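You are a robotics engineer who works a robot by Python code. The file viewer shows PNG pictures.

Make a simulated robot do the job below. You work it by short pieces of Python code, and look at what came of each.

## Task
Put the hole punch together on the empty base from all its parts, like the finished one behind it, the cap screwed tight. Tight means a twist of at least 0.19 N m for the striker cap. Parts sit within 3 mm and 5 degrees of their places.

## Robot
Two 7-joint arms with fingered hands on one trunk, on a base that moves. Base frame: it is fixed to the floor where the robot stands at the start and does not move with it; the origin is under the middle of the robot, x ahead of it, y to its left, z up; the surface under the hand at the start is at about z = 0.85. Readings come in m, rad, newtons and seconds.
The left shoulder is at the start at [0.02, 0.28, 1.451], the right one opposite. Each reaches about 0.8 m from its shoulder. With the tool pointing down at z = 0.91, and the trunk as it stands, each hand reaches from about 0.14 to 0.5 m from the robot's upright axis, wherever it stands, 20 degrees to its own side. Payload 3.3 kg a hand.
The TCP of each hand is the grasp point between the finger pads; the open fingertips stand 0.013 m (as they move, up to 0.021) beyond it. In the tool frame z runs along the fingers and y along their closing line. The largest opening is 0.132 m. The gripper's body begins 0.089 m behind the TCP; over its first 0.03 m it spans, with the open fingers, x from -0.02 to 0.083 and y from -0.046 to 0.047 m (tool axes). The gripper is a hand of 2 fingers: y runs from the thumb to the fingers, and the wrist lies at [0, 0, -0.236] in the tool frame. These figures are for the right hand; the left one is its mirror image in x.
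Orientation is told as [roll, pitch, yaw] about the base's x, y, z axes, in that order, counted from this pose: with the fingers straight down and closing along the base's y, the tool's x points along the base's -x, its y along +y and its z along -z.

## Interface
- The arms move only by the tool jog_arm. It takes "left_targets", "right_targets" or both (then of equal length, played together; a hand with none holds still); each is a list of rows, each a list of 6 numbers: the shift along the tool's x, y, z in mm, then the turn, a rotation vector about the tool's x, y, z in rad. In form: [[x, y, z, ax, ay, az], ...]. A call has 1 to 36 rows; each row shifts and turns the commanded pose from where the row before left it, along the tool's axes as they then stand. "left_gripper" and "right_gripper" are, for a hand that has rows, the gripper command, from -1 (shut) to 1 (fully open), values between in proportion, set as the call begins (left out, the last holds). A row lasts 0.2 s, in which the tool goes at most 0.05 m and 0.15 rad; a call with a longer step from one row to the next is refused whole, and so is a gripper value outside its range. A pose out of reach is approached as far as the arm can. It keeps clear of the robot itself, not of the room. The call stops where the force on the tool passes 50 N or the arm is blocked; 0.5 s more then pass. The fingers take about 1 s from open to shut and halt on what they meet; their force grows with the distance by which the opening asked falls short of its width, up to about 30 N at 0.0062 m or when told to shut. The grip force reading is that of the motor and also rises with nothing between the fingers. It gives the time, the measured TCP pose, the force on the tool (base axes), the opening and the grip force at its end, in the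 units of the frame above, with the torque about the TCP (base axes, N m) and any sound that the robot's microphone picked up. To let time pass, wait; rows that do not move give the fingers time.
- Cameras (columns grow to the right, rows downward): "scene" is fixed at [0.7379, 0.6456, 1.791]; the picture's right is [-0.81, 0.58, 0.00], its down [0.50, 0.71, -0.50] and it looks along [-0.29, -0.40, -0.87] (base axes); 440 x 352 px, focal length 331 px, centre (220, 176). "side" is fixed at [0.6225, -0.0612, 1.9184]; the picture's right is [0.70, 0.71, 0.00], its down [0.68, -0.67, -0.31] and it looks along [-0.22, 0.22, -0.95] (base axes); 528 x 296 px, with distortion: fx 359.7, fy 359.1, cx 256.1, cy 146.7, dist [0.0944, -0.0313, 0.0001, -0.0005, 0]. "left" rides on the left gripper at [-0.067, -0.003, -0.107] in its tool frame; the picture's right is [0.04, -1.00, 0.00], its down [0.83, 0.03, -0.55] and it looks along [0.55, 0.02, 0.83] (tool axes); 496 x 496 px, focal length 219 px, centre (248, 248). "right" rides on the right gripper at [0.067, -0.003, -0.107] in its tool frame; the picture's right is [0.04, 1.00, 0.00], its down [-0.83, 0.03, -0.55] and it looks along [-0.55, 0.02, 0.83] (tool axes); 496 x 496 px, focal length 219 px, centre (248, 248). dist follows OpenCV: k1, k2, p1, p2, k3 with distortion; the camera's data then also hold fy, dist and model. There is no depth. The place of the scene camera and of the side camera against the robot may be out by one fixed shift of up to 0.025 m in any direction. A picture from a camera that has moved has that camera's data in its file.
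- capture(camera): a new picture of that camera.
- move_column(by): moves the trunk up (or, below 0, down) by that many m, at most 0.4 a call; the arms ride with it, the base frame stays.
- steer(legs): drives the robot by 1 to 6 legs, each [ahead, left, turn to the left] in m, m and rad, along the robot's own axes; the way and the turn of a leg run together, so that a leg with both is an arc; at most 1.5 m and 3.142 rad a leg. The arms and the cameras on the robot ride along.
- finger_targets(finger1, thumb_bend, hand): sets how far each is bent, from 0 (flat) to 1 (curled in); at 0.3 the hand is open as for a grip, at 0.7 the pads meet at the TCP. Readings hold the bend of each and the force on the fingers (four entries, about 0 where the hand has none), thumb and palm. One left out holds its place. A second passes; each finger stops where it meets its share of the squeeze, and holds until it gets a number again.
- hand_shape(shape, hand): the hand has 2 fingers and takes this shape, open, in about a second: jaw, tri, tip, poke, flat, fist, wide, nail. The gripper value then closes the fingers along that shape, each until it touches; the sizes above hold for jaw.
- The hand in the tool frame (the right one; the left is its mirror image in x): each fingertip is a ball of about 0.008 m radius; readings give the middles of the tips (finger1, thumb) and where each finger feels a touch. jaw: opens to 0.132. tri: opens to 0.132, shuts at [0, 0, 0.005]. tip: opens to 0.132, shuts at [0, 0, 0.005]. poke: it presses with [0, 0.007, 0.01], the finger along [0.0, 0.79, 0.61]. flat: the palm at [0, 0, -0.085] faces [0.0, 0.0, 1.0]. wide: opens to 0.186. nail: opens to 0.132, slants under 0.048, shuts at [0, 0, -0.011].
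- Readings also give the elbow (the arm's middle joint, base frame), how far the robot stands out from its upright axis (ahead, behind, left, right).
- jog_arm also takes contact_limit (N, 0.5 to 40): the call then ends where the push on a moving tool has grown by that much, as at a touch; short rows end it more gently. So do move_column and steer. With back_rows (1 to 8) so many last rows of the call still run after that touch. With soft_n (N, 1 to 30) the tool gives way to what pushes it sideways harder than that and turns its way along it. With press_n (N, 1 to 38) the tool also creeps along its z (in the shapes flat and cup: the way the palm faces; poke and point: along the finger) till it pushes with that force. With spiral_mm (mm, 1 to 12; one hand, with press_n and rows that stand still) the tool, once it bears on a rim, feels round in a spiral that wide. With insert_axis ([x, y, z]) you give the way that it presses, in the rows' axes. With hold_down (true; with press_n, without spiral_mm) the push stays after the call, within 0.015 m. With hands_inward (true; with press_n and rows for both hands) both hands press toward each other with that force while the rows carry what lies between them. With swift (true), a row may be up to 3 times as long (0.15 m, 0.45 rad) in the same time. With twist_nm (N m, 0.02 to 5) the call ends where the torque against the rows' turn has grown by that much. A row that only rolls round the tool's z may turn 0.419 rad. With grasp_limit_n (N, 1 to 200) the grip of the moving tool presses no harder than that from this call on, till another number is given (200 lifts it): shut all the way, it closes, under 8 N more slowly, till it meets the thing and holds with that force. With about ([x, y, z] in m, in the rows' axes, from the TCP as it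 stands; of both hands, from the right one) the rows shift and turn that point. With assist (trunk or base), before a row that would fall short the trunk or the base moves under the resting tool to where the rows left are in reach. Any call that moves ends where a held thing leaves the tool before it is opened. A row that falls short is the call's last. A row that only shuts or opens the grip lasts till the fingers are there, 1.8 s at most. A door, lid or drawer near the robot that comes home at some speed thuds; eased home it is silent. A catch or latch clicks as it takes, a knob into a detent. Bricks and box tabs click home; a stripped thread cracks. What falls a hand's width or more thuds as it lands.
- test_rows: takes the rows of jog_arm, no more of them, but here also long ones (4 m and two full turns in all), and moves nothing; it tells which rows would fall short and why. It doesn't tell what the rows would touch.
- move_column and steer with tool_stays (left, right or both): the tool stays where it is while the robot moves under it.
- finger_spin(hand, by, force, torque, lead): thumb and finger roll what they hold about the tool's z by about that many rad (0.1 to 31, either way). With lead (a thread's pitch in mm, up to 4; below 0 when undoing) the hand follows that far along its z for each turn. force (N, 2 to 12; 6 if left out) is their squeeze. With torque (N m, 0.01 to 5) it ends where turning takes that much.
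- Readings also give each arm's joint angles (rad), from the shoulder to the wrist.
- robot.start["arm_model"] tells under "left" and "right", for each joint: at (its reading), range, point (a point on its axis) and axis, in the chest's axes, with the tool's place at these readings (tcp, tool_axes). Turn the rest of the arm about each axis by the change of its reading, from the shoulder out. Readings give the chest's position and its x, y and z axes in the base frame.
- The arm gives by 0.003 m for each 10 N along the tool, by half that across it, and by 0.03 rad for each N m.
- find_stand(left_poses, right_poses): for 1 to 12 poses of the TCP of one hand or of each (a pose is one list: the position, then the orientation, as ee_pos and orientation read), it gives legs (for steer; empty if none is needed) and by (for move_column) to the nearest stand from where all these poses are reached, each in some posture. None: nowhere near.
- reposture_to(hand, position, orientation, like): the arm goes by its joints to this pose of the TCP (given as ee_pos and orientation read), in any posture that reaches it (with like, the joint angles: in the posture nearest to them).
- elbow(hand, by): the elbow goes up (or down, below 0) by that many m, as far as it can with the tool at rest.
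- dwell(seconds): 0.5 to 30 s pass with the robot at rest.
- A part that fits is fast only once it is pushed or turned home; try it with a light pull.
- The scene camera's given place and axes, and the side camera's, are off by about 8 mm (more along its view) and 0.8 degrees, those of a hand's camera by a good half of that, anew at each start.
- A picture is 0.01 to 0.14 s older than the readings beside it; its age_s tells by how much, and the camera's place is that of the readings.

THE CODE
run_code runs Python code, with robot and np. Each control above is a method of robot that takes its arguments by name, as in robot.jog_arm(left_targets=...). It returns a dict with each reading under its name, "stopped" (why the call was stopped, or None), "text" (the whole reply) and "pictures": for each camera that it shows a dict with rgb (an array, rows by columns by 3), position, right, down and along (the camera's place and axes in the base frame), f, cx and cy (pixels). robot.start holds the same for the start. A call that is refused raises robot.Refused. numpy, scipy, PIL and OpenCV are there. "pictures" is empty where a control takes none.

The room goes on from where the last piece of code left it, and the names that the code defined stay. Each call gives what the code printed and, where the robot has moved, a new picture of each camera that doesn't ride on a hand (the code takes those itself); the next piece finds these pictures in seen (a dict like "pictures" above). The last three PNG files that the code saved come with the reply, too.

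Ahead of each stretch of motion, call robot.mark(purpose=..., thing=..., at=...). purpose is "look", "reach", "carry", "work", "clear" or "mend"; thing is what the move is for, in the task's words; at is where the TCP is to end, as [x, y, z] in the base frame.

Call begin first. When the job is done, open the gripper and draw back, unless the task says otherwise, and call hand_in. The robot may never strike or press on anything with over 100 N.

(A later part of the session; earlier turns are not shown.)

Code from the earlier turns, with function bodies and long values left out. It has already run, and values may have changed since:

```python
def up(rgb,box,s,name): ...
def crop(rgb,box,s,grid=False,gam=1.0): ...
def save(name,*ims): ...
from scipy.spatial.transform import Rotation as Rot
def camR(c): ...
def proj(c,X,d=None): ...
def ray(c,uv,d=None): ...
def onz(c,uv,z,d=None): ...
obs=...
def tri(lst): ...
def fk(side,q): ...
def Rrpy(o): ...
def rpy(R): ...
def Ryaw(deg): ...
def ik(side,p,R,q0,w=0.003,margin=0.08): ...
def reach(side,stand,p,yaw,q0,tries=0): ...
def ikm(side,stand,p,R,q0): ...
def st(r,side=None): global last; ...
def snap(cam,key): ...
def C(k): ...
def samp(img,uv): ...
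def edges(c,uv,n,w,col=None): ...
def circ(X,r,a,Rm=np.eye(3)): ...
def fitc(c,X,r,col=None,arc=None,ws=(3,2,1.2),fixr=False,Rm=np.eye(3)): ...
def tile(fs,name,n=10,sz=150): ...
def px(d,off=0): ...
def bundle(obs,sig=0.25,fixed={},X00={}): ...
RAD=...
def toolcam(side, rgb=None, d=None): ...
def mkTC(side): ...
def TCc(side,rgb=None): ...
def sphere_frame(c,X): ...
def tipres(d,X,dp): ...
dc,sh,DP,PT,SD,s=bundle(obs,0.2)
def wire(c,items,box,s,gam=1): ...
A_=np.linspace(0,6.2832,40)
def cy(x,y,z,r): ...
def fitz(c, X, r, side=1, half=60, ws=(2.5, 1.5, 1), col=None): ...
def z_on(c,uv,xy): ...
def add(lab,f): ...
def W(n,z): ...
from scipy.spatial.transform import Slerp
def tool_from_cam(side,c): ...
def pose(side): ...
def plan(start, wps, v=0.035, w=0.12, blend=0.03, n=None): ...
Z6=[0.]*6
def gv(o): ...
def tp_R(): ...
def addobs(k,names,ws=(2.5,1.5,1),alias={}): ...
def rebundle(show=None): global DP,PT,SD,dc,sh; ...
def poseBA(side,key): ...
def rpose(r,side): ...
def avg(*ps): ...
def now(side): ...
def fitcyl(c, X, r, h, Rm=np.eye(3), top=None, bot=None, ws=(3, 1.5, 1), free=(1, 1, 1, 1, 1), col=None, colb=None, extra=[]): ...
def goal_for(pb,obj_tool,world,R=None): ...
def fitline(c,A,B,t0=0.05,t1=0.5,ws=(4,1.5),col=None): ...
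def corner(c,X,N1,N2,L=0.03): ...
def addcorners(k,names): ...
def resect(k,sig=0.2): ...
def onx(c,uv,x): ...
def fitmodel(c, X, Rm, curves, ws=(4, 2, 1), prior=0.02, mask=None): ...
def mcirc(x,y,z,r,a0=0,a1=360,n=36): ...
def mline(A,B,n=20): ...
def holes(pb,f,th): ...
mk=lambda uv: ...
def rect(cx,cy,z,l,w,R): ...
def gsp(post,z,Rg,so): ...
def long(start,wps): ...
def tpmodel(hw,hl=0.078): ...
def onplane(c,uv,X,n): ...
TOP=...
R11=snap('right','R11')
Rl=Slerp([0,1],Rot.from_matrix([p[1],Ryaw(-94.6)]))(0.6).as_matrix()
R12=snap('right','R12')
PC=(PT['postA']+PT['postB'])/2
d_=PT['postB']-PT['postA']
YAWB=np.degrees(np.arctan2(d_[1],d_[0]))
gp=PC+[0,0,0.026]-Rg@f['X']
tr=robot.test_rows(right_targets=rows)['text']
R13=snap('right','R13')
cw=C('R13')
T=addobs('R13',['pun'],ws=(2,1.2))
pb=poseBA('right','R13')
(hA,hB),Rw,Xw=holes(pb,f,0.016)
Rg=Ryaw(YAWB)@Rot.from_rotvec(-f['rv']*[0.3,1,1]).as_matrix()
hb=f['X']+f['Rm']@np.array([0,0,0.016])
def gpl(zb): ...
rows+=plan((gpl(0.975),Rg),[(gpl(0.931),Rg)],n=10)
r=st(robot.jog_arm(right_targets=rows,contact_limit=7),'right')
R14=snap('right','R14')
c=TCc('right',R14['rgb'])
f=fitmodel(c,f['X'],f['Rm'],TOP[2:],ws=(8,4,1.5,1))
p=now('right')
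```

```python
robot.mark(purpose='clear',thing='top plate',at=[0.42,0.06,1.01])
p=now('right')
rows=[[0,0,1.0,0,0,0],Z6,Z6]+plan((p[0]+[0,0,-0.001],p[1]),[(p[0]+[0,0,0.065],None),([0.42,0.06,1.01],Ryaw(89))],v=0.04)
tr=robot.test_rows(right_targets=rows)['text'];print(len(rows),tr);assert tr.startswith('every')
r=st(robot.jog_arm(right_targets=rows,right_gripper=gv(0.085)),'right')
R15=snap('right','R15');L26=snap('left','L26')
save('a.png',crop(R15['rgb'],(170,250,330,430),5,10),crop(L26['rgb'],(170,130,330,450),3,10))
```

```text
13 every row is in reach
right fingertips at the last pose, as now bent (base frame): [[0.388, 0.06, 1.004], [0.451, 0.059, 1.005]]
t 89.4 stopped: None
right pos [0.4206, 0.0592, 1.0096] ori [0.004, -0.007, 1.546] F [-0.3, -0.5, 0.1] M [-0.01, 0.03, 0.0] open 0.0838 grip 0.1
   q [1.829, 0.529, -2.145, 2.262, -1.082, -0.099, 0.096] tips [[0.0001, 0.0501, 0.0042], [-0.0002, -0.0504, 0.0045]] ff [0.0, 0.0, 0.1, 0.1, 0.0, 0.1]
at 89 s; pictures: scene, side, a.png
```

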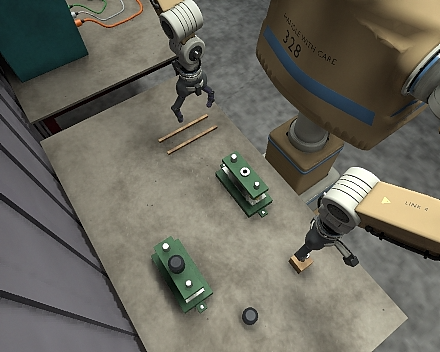

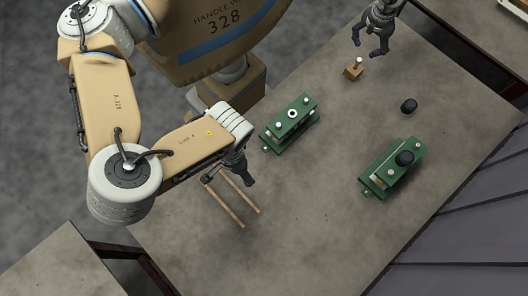

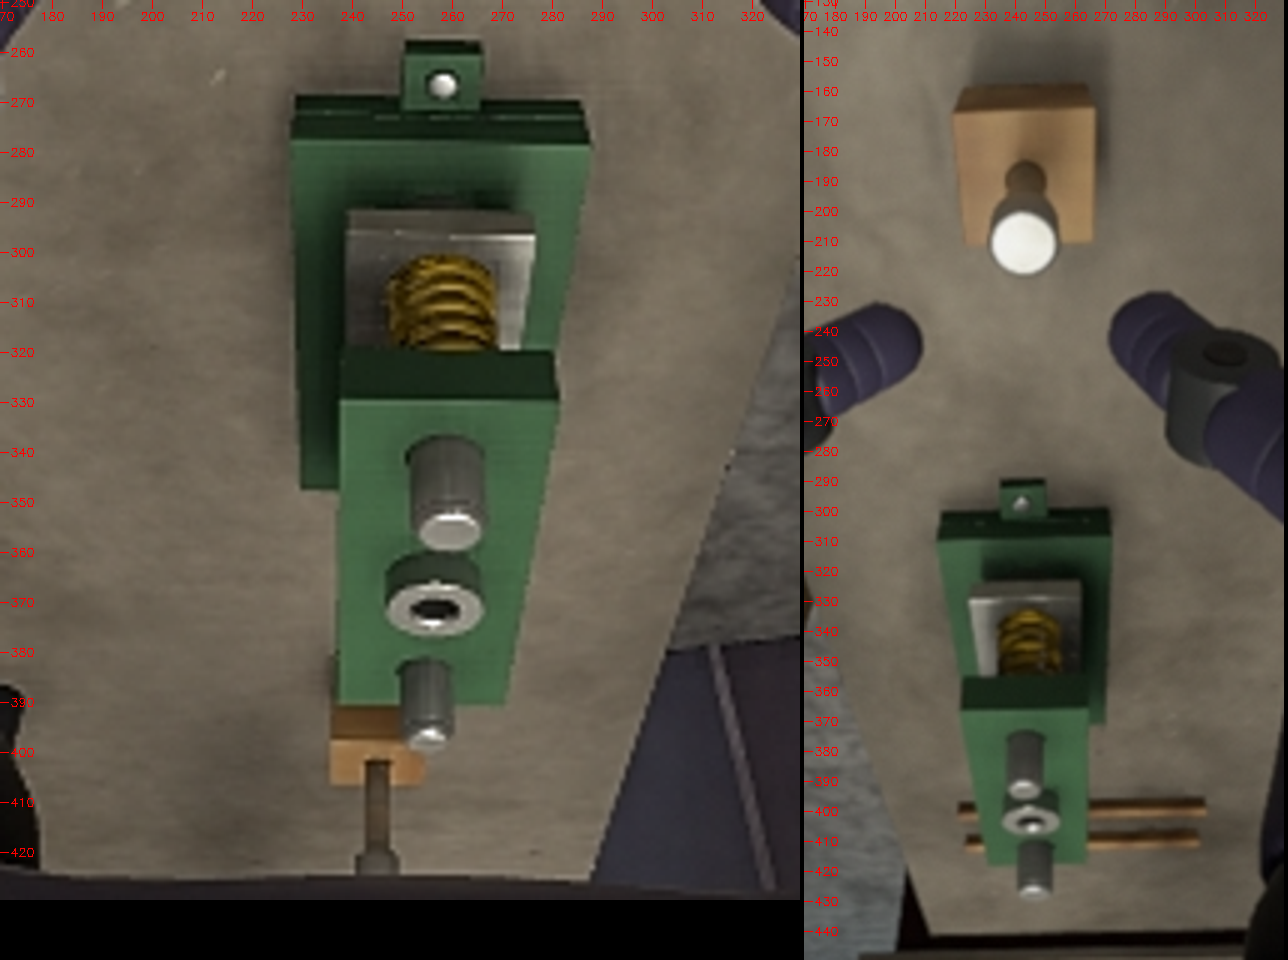

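```python
PT['boss']=np.array([PC[0],PC[1],0.9605]);RAD['boss']=0.0133
T=addobs('R15',['postA','scrA','boss'],ws=(3,2,1))+addobs('L26',['pun','boss'],ws=(3,2,1));tile(T,'b.png',n=5,sz=200)
resect('R15')
robot.mark(purpose='reach',thing='punch',at=[0.422,0.576,0.937])
obs['L26'].pop('boss');resect('L26');pb=avg(poseBA('left','L26'),poseBA('left','L26'));print(pb[1].T@(PT['pun']-pb[0]))
Rg=Slerp([0,1],Rot.from_matrix([pb[1],Ryaw(89)]))(0.5).as_matrix()
g=PT['pun']-Rg@np.array([0,0.001,-0.0017])
rows=plan(pb,[(g,Rg)],v=0.025)
r=st(robot.jog_arm(left_targets=rows),'left')
L27=snap('left','L27');c=TCc('left',L27['rgb'])
zt=now('left')[0][2]-PT['pun'][2]
f=fitc(c,[0,0.001,zt],0.0085,ws=(6,3,1));print(zt,f['X'],f['r'])
save('a.png',wire(c,[circ(f['X'],f['r'],A_)],(170,150,310,300),6))
```

```text
R15 postA [-0.9007  2.3686  0.    ] 15.3
R15 scrA [-1.0829  1.763   0.    ] 7.7
R15 boss [-0.3905  3.0776  0.    ] 27.1
L26 pun [0.3819 0.8002 0.    ] 16.6
L26 boss [0.5116 2.005  0.    ] 27.0
R15 [-0.0006 -0.001   0.0002  0.0009 -0.0004 -0.0004] 0.774300259138551
L26 [-0.0003  0.0007  0.0001 -0.0003 -0.0001 -0.    ] 0.39014318270409726
[0.0026 0.     0.0559]
t 91.6 stopped: None
left pos [0.4222, 0.5734, 0.9377] ori [-0.003, 0.0, 1.553] F [0.9, 0.4, -0.4] M [-0.02, -0.01, -0.01] open 0.036 grip 0.1
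   q [1.569, 0.738, -2.142, 2.114, -1.066, -0.291, -0.281] tips [[-0.0004, 0.0259, 0.0052], [-0.0005, -0.0263, 0.0049]] ff [0.0, 0.1, 0.1, 0.1, 0.1, 0.1]
-0.001146691572242231 [-0.0005  0.0009 -0.0011] 0.008238036271203033
at 92 s; pictures: scene, side, b.png, a.png
```

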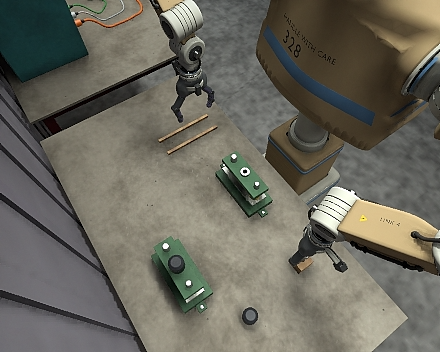

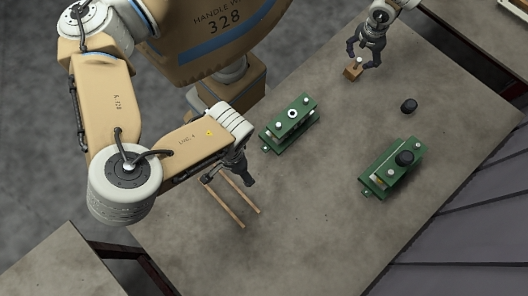

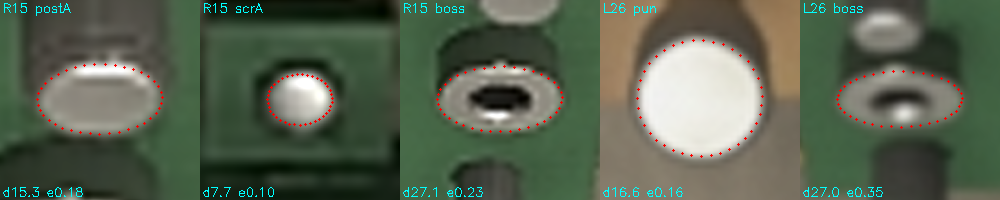

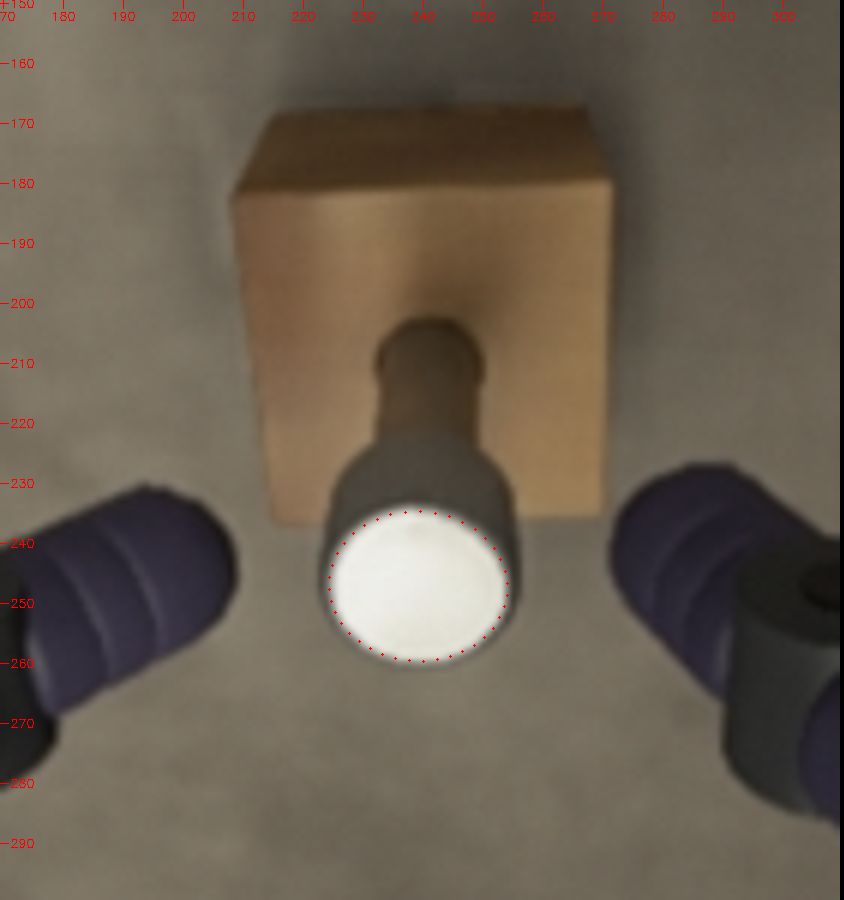

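```python
r=st(robot.jog_arm(left_targets=[[-0.4,0,0.6,0,0,0],Z6,Z6,Z6,Z6],left_gripper=-1,grasp_limit_n=12),'left');print(r.get('left_touch'))
L28=snap('left','L28');zgr=now('left')[0][2]
assert min(r['left_finger forces'][0],r['left_finger forces'][4])>6
robot.mark(purpose='carry',thing='punch',at=[0.407,0.296,0.974])
p=now('left')
rows=plan(p,[(p[0]+[0,0,0.06],None)],v=0.014)
r=st(robot.jog_arm(left_targets=rows),'left');print(r.get('left_touch'),zgr)
L29=snap('left','L29')
save('a.png',crop(L28['rgb'],(180,140,300,290),6,10,0.7),crop(L29['rgb'],(180,140,300,290),6,10,0.7))
```

```text
t 93.3 stopped: None
left pos [0.4222, 0.5736, 0.9362] ori [-0.003, 0.0, 1.553] F [-0.4, 0.5, 0.5] M [-0.04, 0.04, -0.02] open 0.0149 grip 11.4
   q [1.566, 0.737, -2.142, 2.112, -1.065, -0.293, -0.283] tips [[-0.0003, 0.0157, 0.0054], [0.0007, -0.0132, 0.0039]] ff [10.4, 0.0, 0.0, 0.0, 10.4, 0.1]
[[-0.0007, 0.0115, 0.005], [-0.0002, -0.0077, 0.004]]
t 95.1 stopped: None
left pos [0.4221, 0.5735, 0.9978] ori [-0.005, 0.0, 1.553] F [1.0, -0.8, -0.5] M [-0.01, 0.01, -0.02] open 0.0149 grip 12.3
   q [1.735, 0.778, -2.072, 2.26, -1.196, -0.157, -0.161] tips [[-0.0003, 0.0157, 0.0054], [0.0007, -0.0132, 0.0039]] ff [10.2, 0.0, 0.1, 0.1, 10.1, 0.0]
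[[-0.0018, 0.0115, 0.0052], [-0.0006, -0.0074, 0.0045]] 0.9356373193697725
at 95 s; pictures: scene, side, a.png
```

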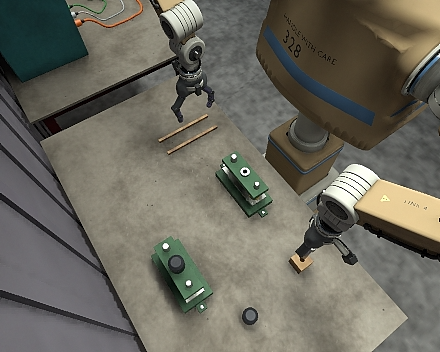

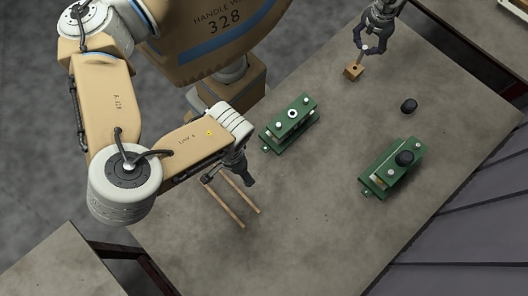

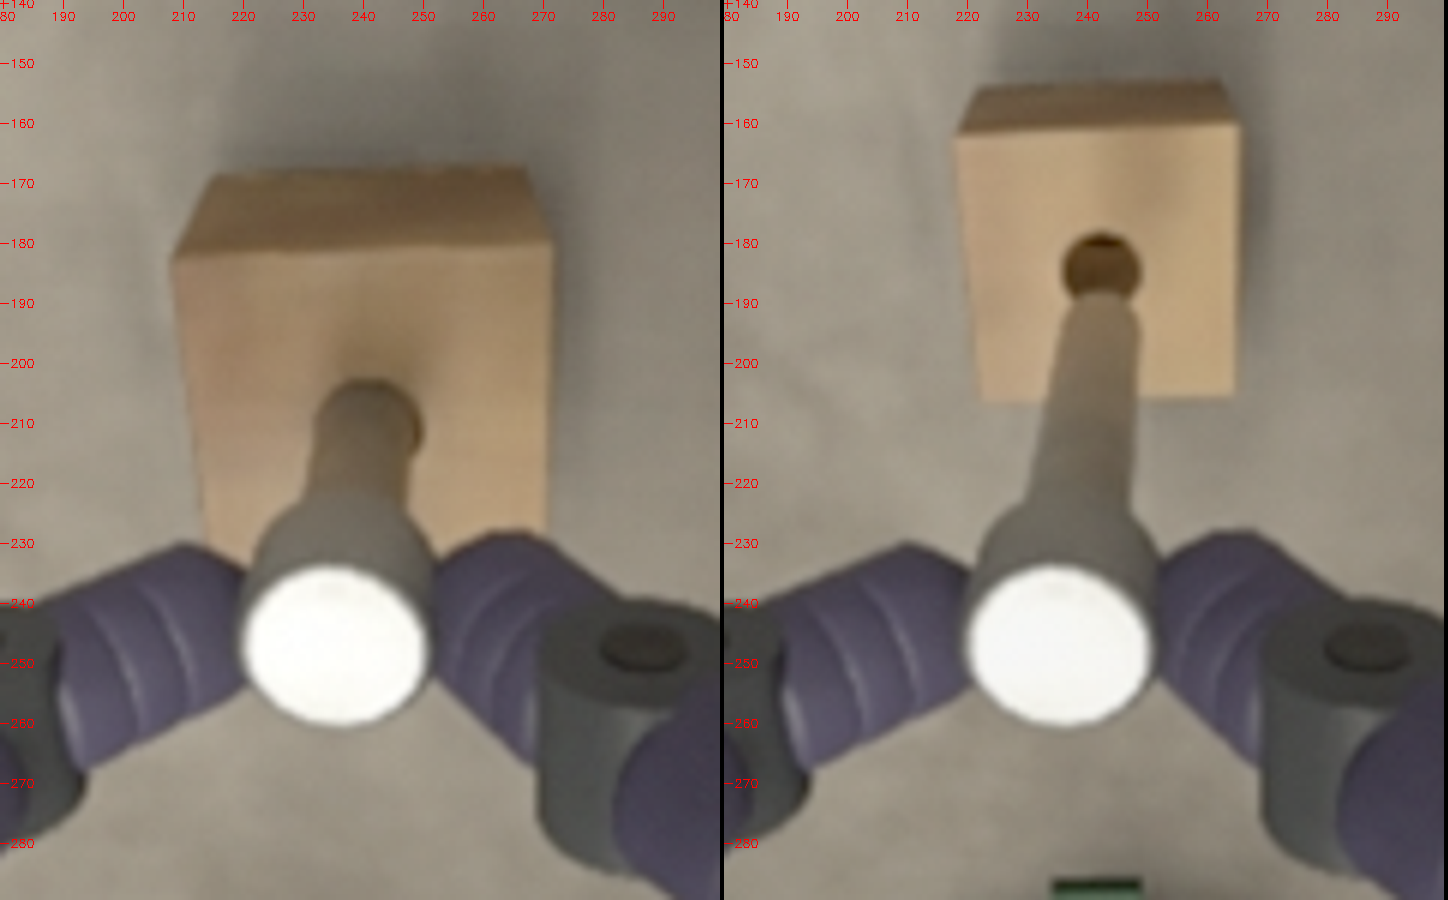

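```python
c=TCc('left',L29['rgb']);c28=TCc('left',L28['rgb']);c27=TCc('left',L27['rgb'])
zt=zgr-PT['pun'][2]
for cc in (c28,c):
    fh=fitc(cc,[-0.0005,0.003,zt],0.0083,ws=(4,2,1));print('head',fh['X'],fh['r'])
# block hole in the tool frame at grasp
fb=fitc(c,onz(c,(242.8,185),0.9973-0.89),0.006,arc=(90,270),ws=(2,1));print('block hole',fb['X'],fb['r'])
def shaft(c,A,B,r,t0,t1):
    # silhouette lines of a cylinder from A to B -> plane of its axis and its width
    d=(B-A)/np.linalg.norm(B-A);n=np.cross(d,A-c['position']);n/=np.linalg.norm(n);out=[]
    for s_ in (1,-1):
        a,b=fitline(c,A+s_*r*n,B+s_*r*n,t0,t1,ws=(2.5,1.2));N=np.cross(ray(c,a)[1],ray(c,b)[1]);N/=np.linalg.norm(N);out.append(N*np.sign(N@n))
    m=out[0]+out[1];m/=np.linalg.norm(m);ax_=np.cross(out[0],out[1]);ax_/=np.linalg.norm(ax_);ax_*=np.sign(ax_@d)
    return m,ax_,out
A=fh['X'];B=np.array([0,-0.001,0.08]);m,ax_,o=shaft(c,A,B,0.0052,0.35,0.85)
for z in (0.02,0.05,0.08):
    x=0.0;y=c['position'][1]-((x-c['position'][0])*m[0]+(z-c['position'][2])*m[2])/m[1];Q=np.array([x,y,z]);print(z,y,'r',[(Q-c['position'])@N for N in o])
print(ax_)
for L_ in (0.076,0.08,0.084): print(L_,onz(c,(242.5,188.2),L_))
print('shaft at block top, L28',onz(c28,(240.5,202.6),zgr-0.89),'L27',onz(c27,(241.2,202.2),0.9377-0.89))
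```

```text
head [-0.0015  0.0029 -0.0027] 0.0082286612986532
head [-0.0015  0.0029 -0.0027] 0.008233362394656878
block hole [-0.0016  0.0008  0.1073] 0.0064965794587677735
0.02 0.002517102289227656 r [np.float64(-0.005982128167652984), np.float64(0.005982128167652986)]
0.05 0.0016290957426021097 r [np.float64(-0.0059620378346103954), np.float64(0.005962037834610396)]
0.08 0.0007410891959765634 r [np.float64(-0.005941947501567807), np.float64(0.005941947501567806)]
[ 0.0074 -0.0282  0.9996]
0.076 [-0.0093  0.0003  0.076 ]
0.08 [-0.008   0.0004  0.08  ]
0.084 [-0.0067  0.0005  0.084 ]
shaft at block top, L28 [-0.0087  0.0012  0.0456] L27 [-0.0082  0.0008  0.0477]
at 95 s; pictures: none, as the robot has not moved
```

```python
def upright(d,yaw):
    d=np.array(d,float);d/=np.linalg.norm(d);a=np.cross(d,[0,0,1]);return Ryaw(yaw)@Rot.from_rotvec(a/np.linalg.norm(a)*np.arcsin(np.linalg.norm(a))).as_matrix()
dpin=np.array([-0.005,-0.028,1]);Rg=upright(dpin,89);print(Rg@dpin)
tip=np.array([-0.002,0.0007,0.080])
gp=np.array([PC[0],PC[1],0.9605+0.011])-Rg@tip
p=now('left')
rows=plan(p,[([0.42,0.52,1.06],Rg),([0.409,0.32,1.072],Rg),(gp,Rg)],v=0.035,blend=0.03)
tr=robot.test_rows(left_targets=rows)['text'];print(len(rows),gp,tr);assert tr.startswith('every')
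r=st(robot.jog_arm(left_targets=rows),'left')
L30=snap('left','L30');R16=snap('right','R16')
save('a.png',crop(L30['rgb'],(180,110,300,290),6,10,0.7),crop(R16['rgb'],(220,330,300,430),10,10,0.7))
```

```text
[ 0.      0.     -1.0004]
11 [0.4094 0.2939 1.0515] every row is in reach
left fingertips at the last pose, as now bent (base frame): [[0.394, 0.293, 1.045], [0.423, 0.293, 1.045]]
t 98.4 stopped: None
left pos [0.411, 0.2931, 1.0503] ori [0.033, -0.001, 1.559] F [0.2, 0.2, -1.0] M [0.02, -0.02, 0.02] open 0.0148 grip 12.5
   q [1.855, -0.182, -1.838, 1.782, -1.19, 0.23, 0.384] tips [[-0.0003, 0.0157, 0.0054], [0.0007, -0.0132, 0.0039]] ff [9.9, 0.0, 0.0, 0.1, 10.0, 0.0]
at 98 s; pictures: scene, side, a.png
```

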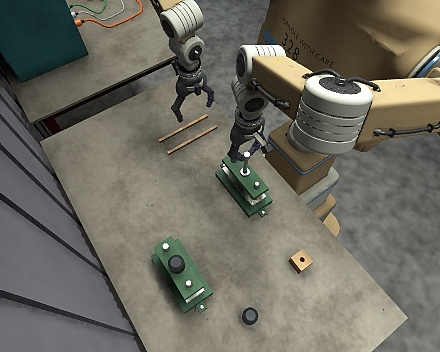

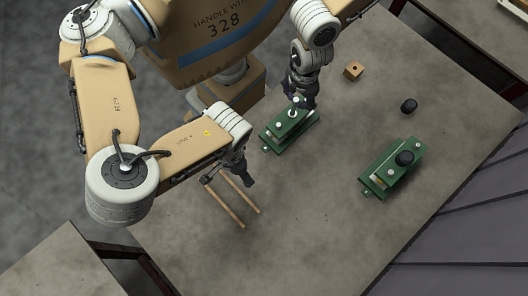

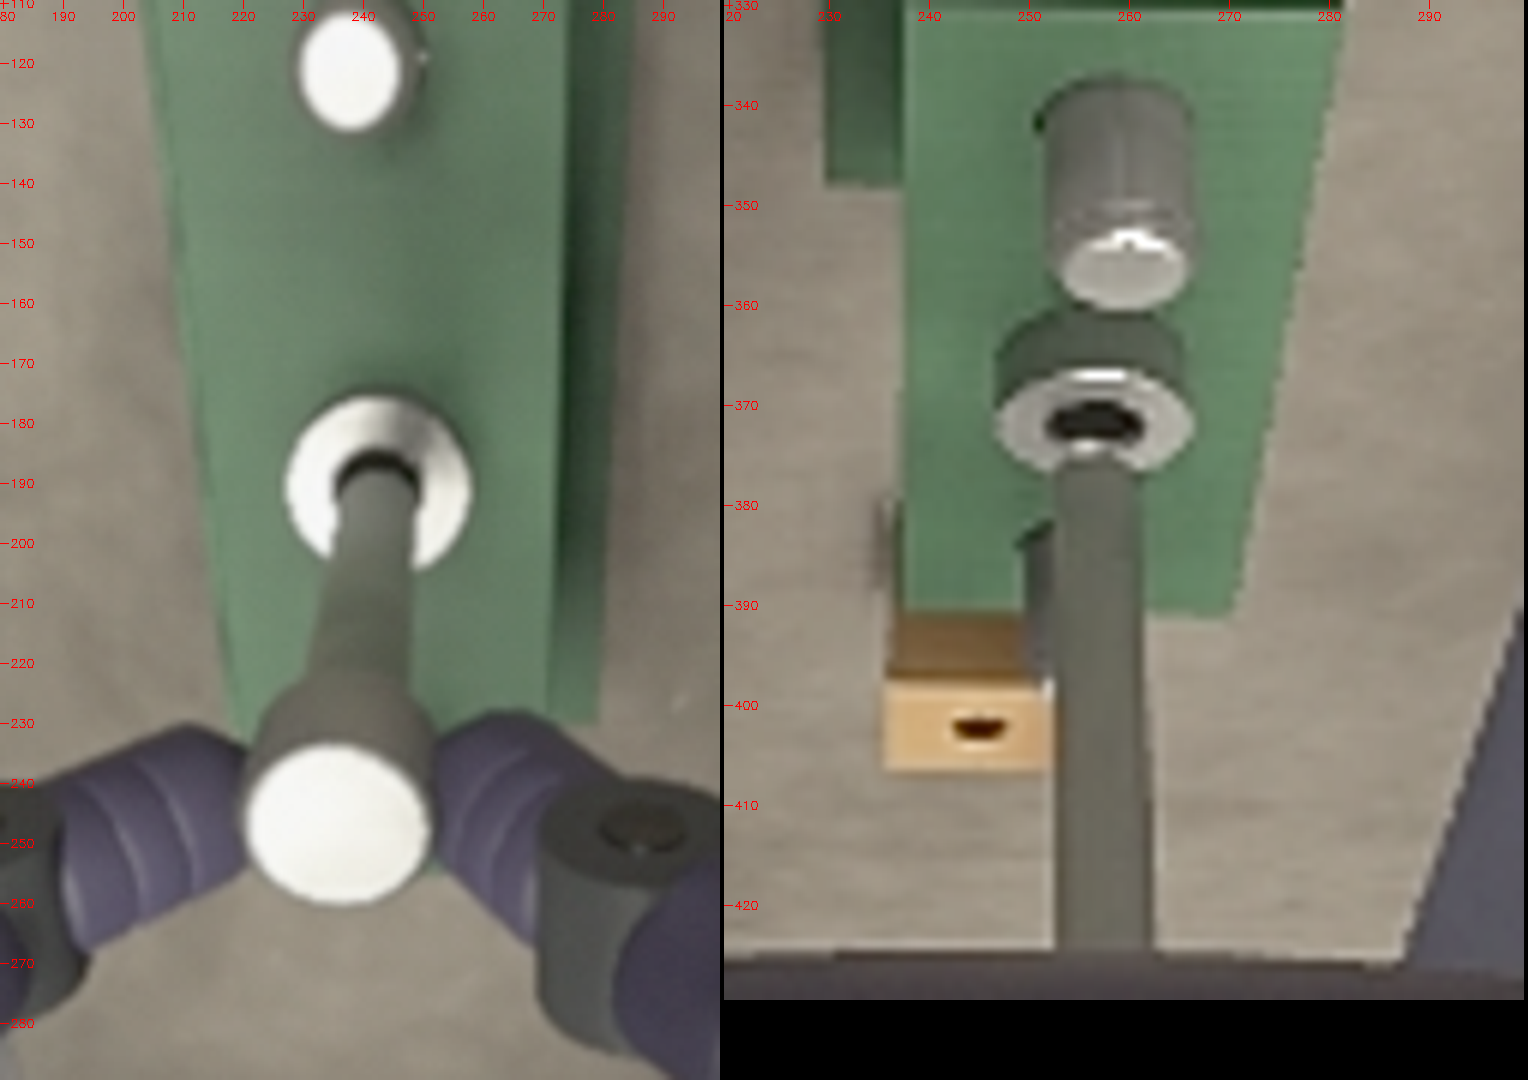

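```python
c=C('L30');fb=fitc(c,PT['boss'],0.0133,arc=(-50,230),ws=(4,2,1));obs['L30']={'boss':tuple(fb['uv'])};print(fb['X'],fb['r'])
T=[('b',fb)]+addobs('L30',['postB'],ws=(4,2,1))
c=C('R16');fb=fitc(c,PT['boss'],0.0133,arc=(140,400),ws=(3,1.5,1));obs['R16']={'boss':tuple(fb['uv'])};print(fb['X'],fb['r'])
T+=[('b',fb)]+addobs('R16',['postA'],ws=(3,2,1));obs['R15'].pop('scrA',None)
tile(T,'b.png',n=4,sz=200)
rebundle(['postA','postB','boss']);print(DP['L30'],DP['R16'])
cl,cr=C('L30'),C('R16');pb=poseBA('left','L30')
print('boss in tool',pb[1].T@(PT['boss']-pb[0]))
tw=pb[0]+pb[1]@tip;print('tip by model',tw,(tw-PT['boss'])*1000)
# axis planes from the shaft's outline in each camera
ml,al,ol=shaft(cl,tw+[0,0,0.08],tw,0.0058,0.4,0.9);mr,ar,orr=shaft(cr,tw+[0,0,0.05],tw,0.0058,0.1,0.9)
for z in (0.9605,0.97,1.02):
    y=PT['boss'][1]
    print(z,[round(float(cc['position'][0]-((y-cc['position'][1])*m_[1]+(z-cc['position'][2])*m_[2])/m_[0]-PT['boss'][0])*1000,2) for cc,m_ in ((cl,ml),(cr,mr))])
for rt in (0.0058,0.005):
    a=np.radians(np.linspace(-50,50,15));E=[]
    for cc,a0 in ((cl,np.pi/2),(cr,-np.pi/2)):
        X=tw.copy()
        f_=fitz(cc,X,rt,1,40,ws=(3,1.5,1));E.append((cc,f_['uv']));
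    X,e=tri(E);print(rt,X,(X-PT['boss'])*1000,e)
save('a.png',wire(cl,[circ(X,0.005,A_),circ(PT['boss'],0.0065,A_)],(220,170,265,215),16,0.7),wire(cr,[circ(X,0.005,A_),circ(PT['boss'],0.0065,A_)],(240,355,275,395),18,0.7))
```

```text
[0.408  0.2966 0.9605] 0.013401886490535255
L30 postB [1.0976 0.6093 0.    ] 11.6
[0.4062 0.2954 0.9605] 0.013491072313048198
R16 postA [-0.6514 -0.2191  0.    ] 15.6
L [ 0.0043 -0.0042  0.0044  0.0038  0.0035  0.0007] R [-0.0001 -0.0017 -0.0036  0.0054 -0.0078  0.0029] rms 0.740046559439721 tips [ 0.2 -0.6  1.8 -0.6 -0.5  0.2  0.2  0.9]
postA [0.4053 0.2406 0.9703] [0.0002 0.0002 0.0006]
postB [0.4075 0.3505 0.97  ] [0.0002 0.0002 0.0006]
boss [0.4069 0.296  0.9603] [0.0003 0.0003 0.0007]
[-0.0008  0.0004  0.0002 -0.0006 -0.0006 -0.0003] [-0.0002  0.0001 -0.0001 -0.0005 -0.0005  0.0003]
boss in tool [-0.002   0.0006  0.0881]
tip by model [0.407  0.296  0.9684] [0.1131 0.0109 8.1377]
0.9605 [0.46, -0.09]
0.97 [0.49, 0.01]
1.02 [0.64, 0.57]
0.0058 [0.4069 0.2948 0.9655] [ 0.0195 -1.1994  5.2873] 0.0001511458389420427
0.005 [0.407  0.2954 0.9648] [ 0.0693 -0.5557  4.5475] 7.07521517720176e-05
at 98 s; pictures: b.png, a.png
```

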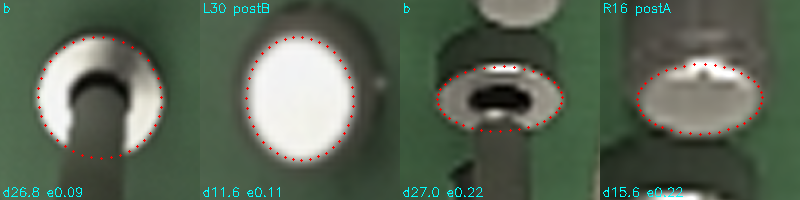

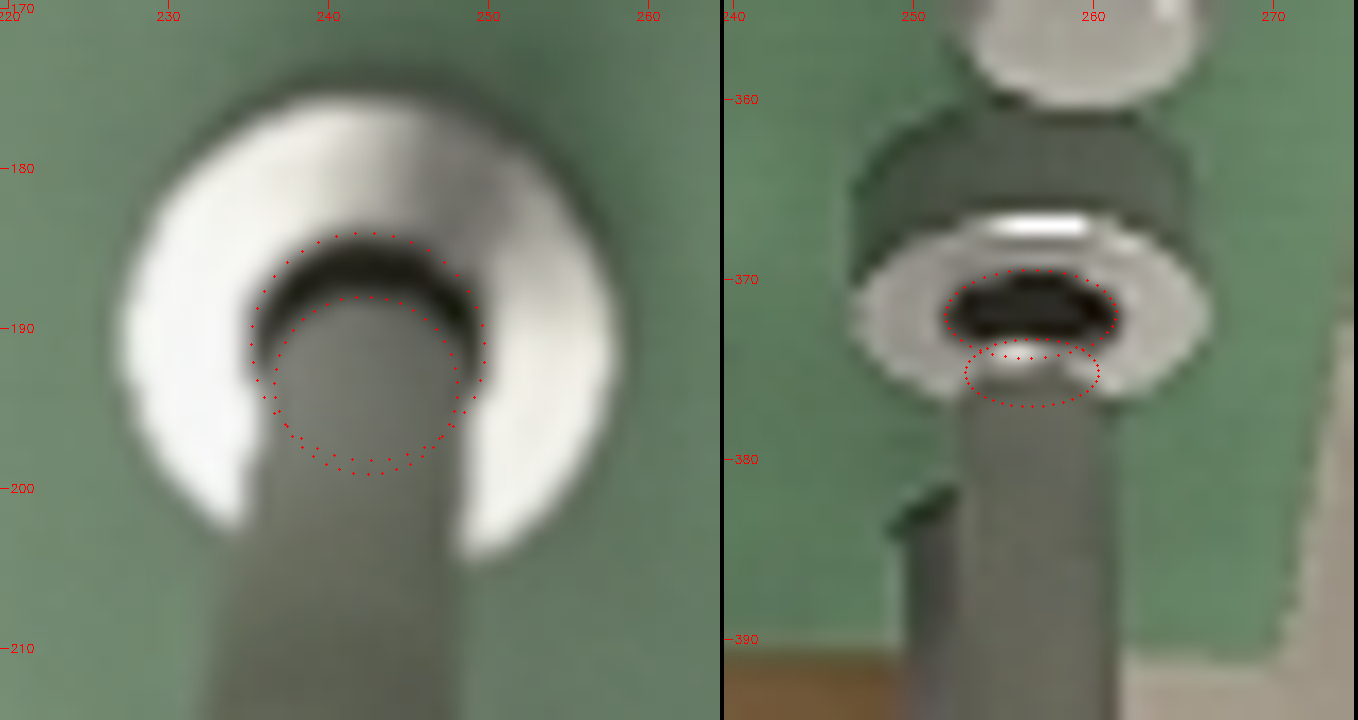

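```python
rows=plan(pb,[(pb[0]+[-0.0003,0,-0.035],None)],n=8)
r=st(robot.jog_arm(left_targets=rows,contact_limit=3),'left');print(r.get('left_touch'))
L31=snap('left','L31');R17=snap('right','R17')
save('a.png',crop(L31['rgb'],(180,110,300,290),6,10,0.7),crop(R17['rgb'],(220,330,300,430),10,10,0.7))
```

```text
t 100.5 stopped: None
left pos [0.4086, 0.2933, 1.0146] ori [0.033, -0.001, 1.559] F [0.4, -1.5, -0.4] M [0.0, -0.04, -0.01] open 0.0148 grip 12.4
   q [1.77, -0.206, -1.909, 1.744, -1.155, 0.154, 0.361] tips [[-0.0003, 0.0157, 0.0054], [0.0007, -0.0132, 0.0039]] ff [10.0, 0.0, 0.0, 0.0, 10.0, 0.0]
[[-0.0011, 0.0115, 0.0048], [-0.0009, -0.0078, 0.0038]]
at 101 s; pictures: scene, side, a.png
```

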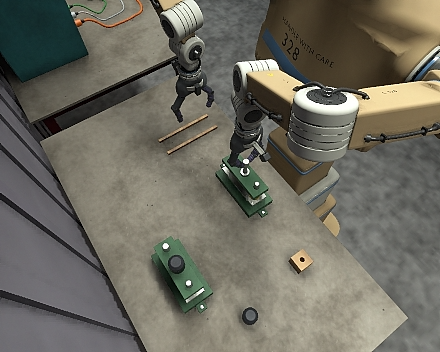

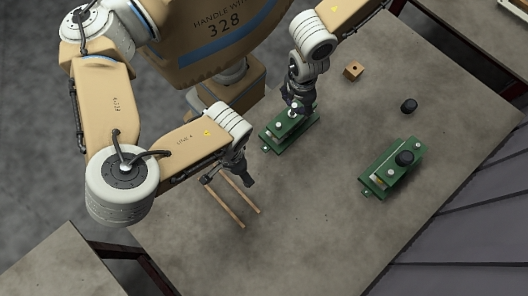

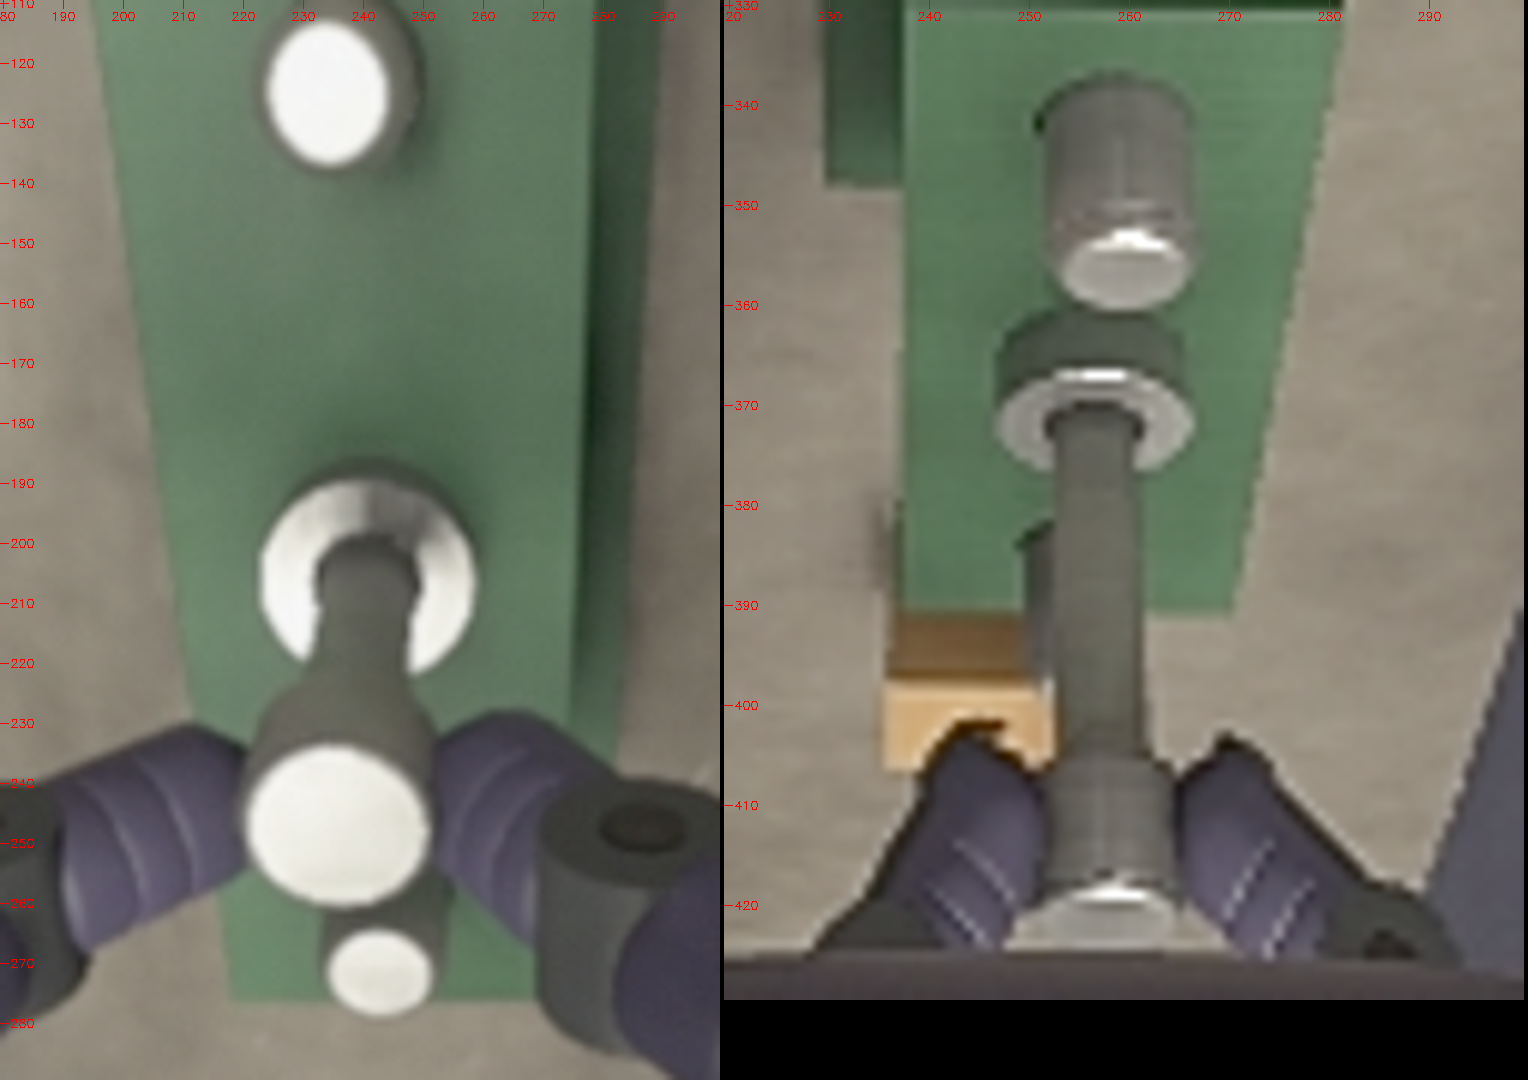

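```python
p=now('left');print(p[0])
rows=plan(p,[(p[0]+[0,0,-0.042],None)],n=10)
r=st(robot.jog_arm(left_targets=rows,contact_limit=4),'left');print(r.get('left_touch'),now('left')[0])
L32=snap('left','L32');R18=snap('right','R18')
save('a.png',crop(L32['rgb'],(180,110,300,290),6,10,0.7),crop(R18['rgb'],(220,330,300,430),10,10,0.7))
```

```text
[0.4089 0.2935 1.0137]
t 102.8 stopped: None
left pos [0.409, 0.2929, 0.9739] ori [0.033, -0.001, 1.559] F [-1.0, 2.3, 0.7] M [0.04, 0.08, 0.03] open 0.0148 grip 11.9
   q [1.696, -0.239, -2.007, 1.684, -1.086, 0.096, 0.33] tips [[-0.0003, 0.0157, 0.0054], [0.0007, -0.0132, 0.0039]] ff [12.1, 0.0, 0.1, 0.0, 9.7, 0.0]
[[-0.0005, 0.0115, 0.006], [-0.0018, -0.0075, 0.0036]] [0.4094 0.2933 0.9733]
at 103 s; pictures: scene, side, a.png
```

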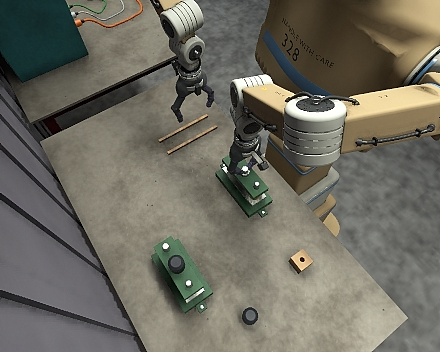

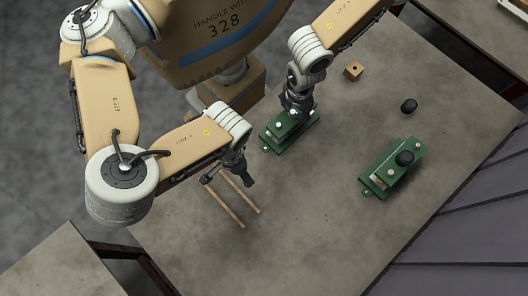

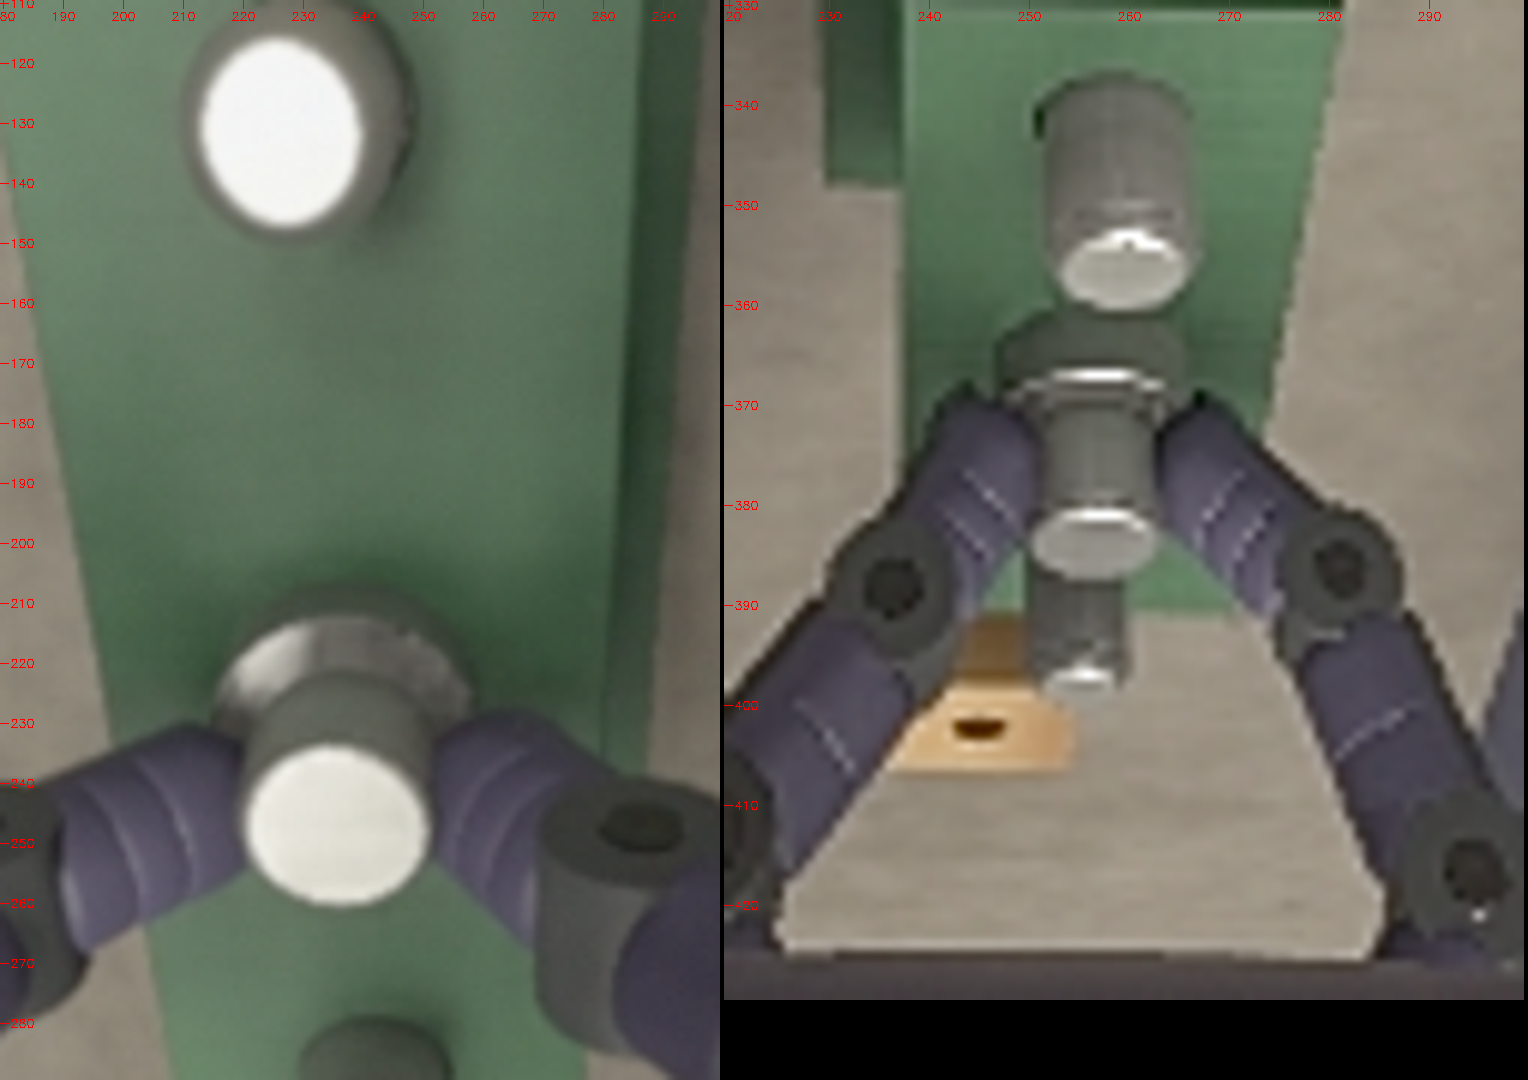

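```python
p=now('left')
capxy=PT['cap'][:2];bx=PT['boss'][:2]
W_=[(p[0]+[0,0,0.04],p[1]),([*capxy,0.96],Ryaw(160)),([*capxy,0.875],Ryaw(160)),([*capxy,0.96],Ryaw(160)),([*bx,1.02],Ryaw(228)),([*bx,0.98],Ryaw(228))]+[([*bx,0.978],Ryaw(a)) for a in (140,50,-40,-95)]
print(robot.test_rows(left_targets=long(p,W_))['text'])
robot.mark(purpose='clear',thing='punch',at=[0.409,0.293,1.01])
rows=[Z6,Z6,Z6]+plan(p,[(p[0]+[0,0,0.036],Ryaw(89))],v=0.025)
r=st(robot.jog_arm(left_targets=rows,left_gripper=gv(0.056)),'left')
L33=snap('left','L33');R19=snap('right','R19')
save('a.png',crop(L33['rgb'],(180,110,300,290),6,10,0.7),crop(R19['rgb'],(220,330,300,430),10,10,0.7))
```

```text
every row is in reach
left fingertips at the last pose, as now bent (base frame): [[0.423, 0.294, 0.972], [0.394, 0.297, 0.973]]
t 105.2 stopped: None
left pos [0.4084, 0.2931, 1.0082] ori [-0.003, 0.0, 1.55] F [1.2, -0.1, -0.7] M [0.03, -0.01, 0.0] open 0.0557 grip 0.0
   q [1.78, -0.222, -1.929, 1.775, -1.138, 0.112, 0.396] tips [[-0.0007, 0.0361, 0.0046], [-0.0001, -0.0358, 0.0039]] ff [0.0, 0.0, 0.1, 0.0, 0.0, 0.0]
at 105 s; pictures: scene, side, a.png
```

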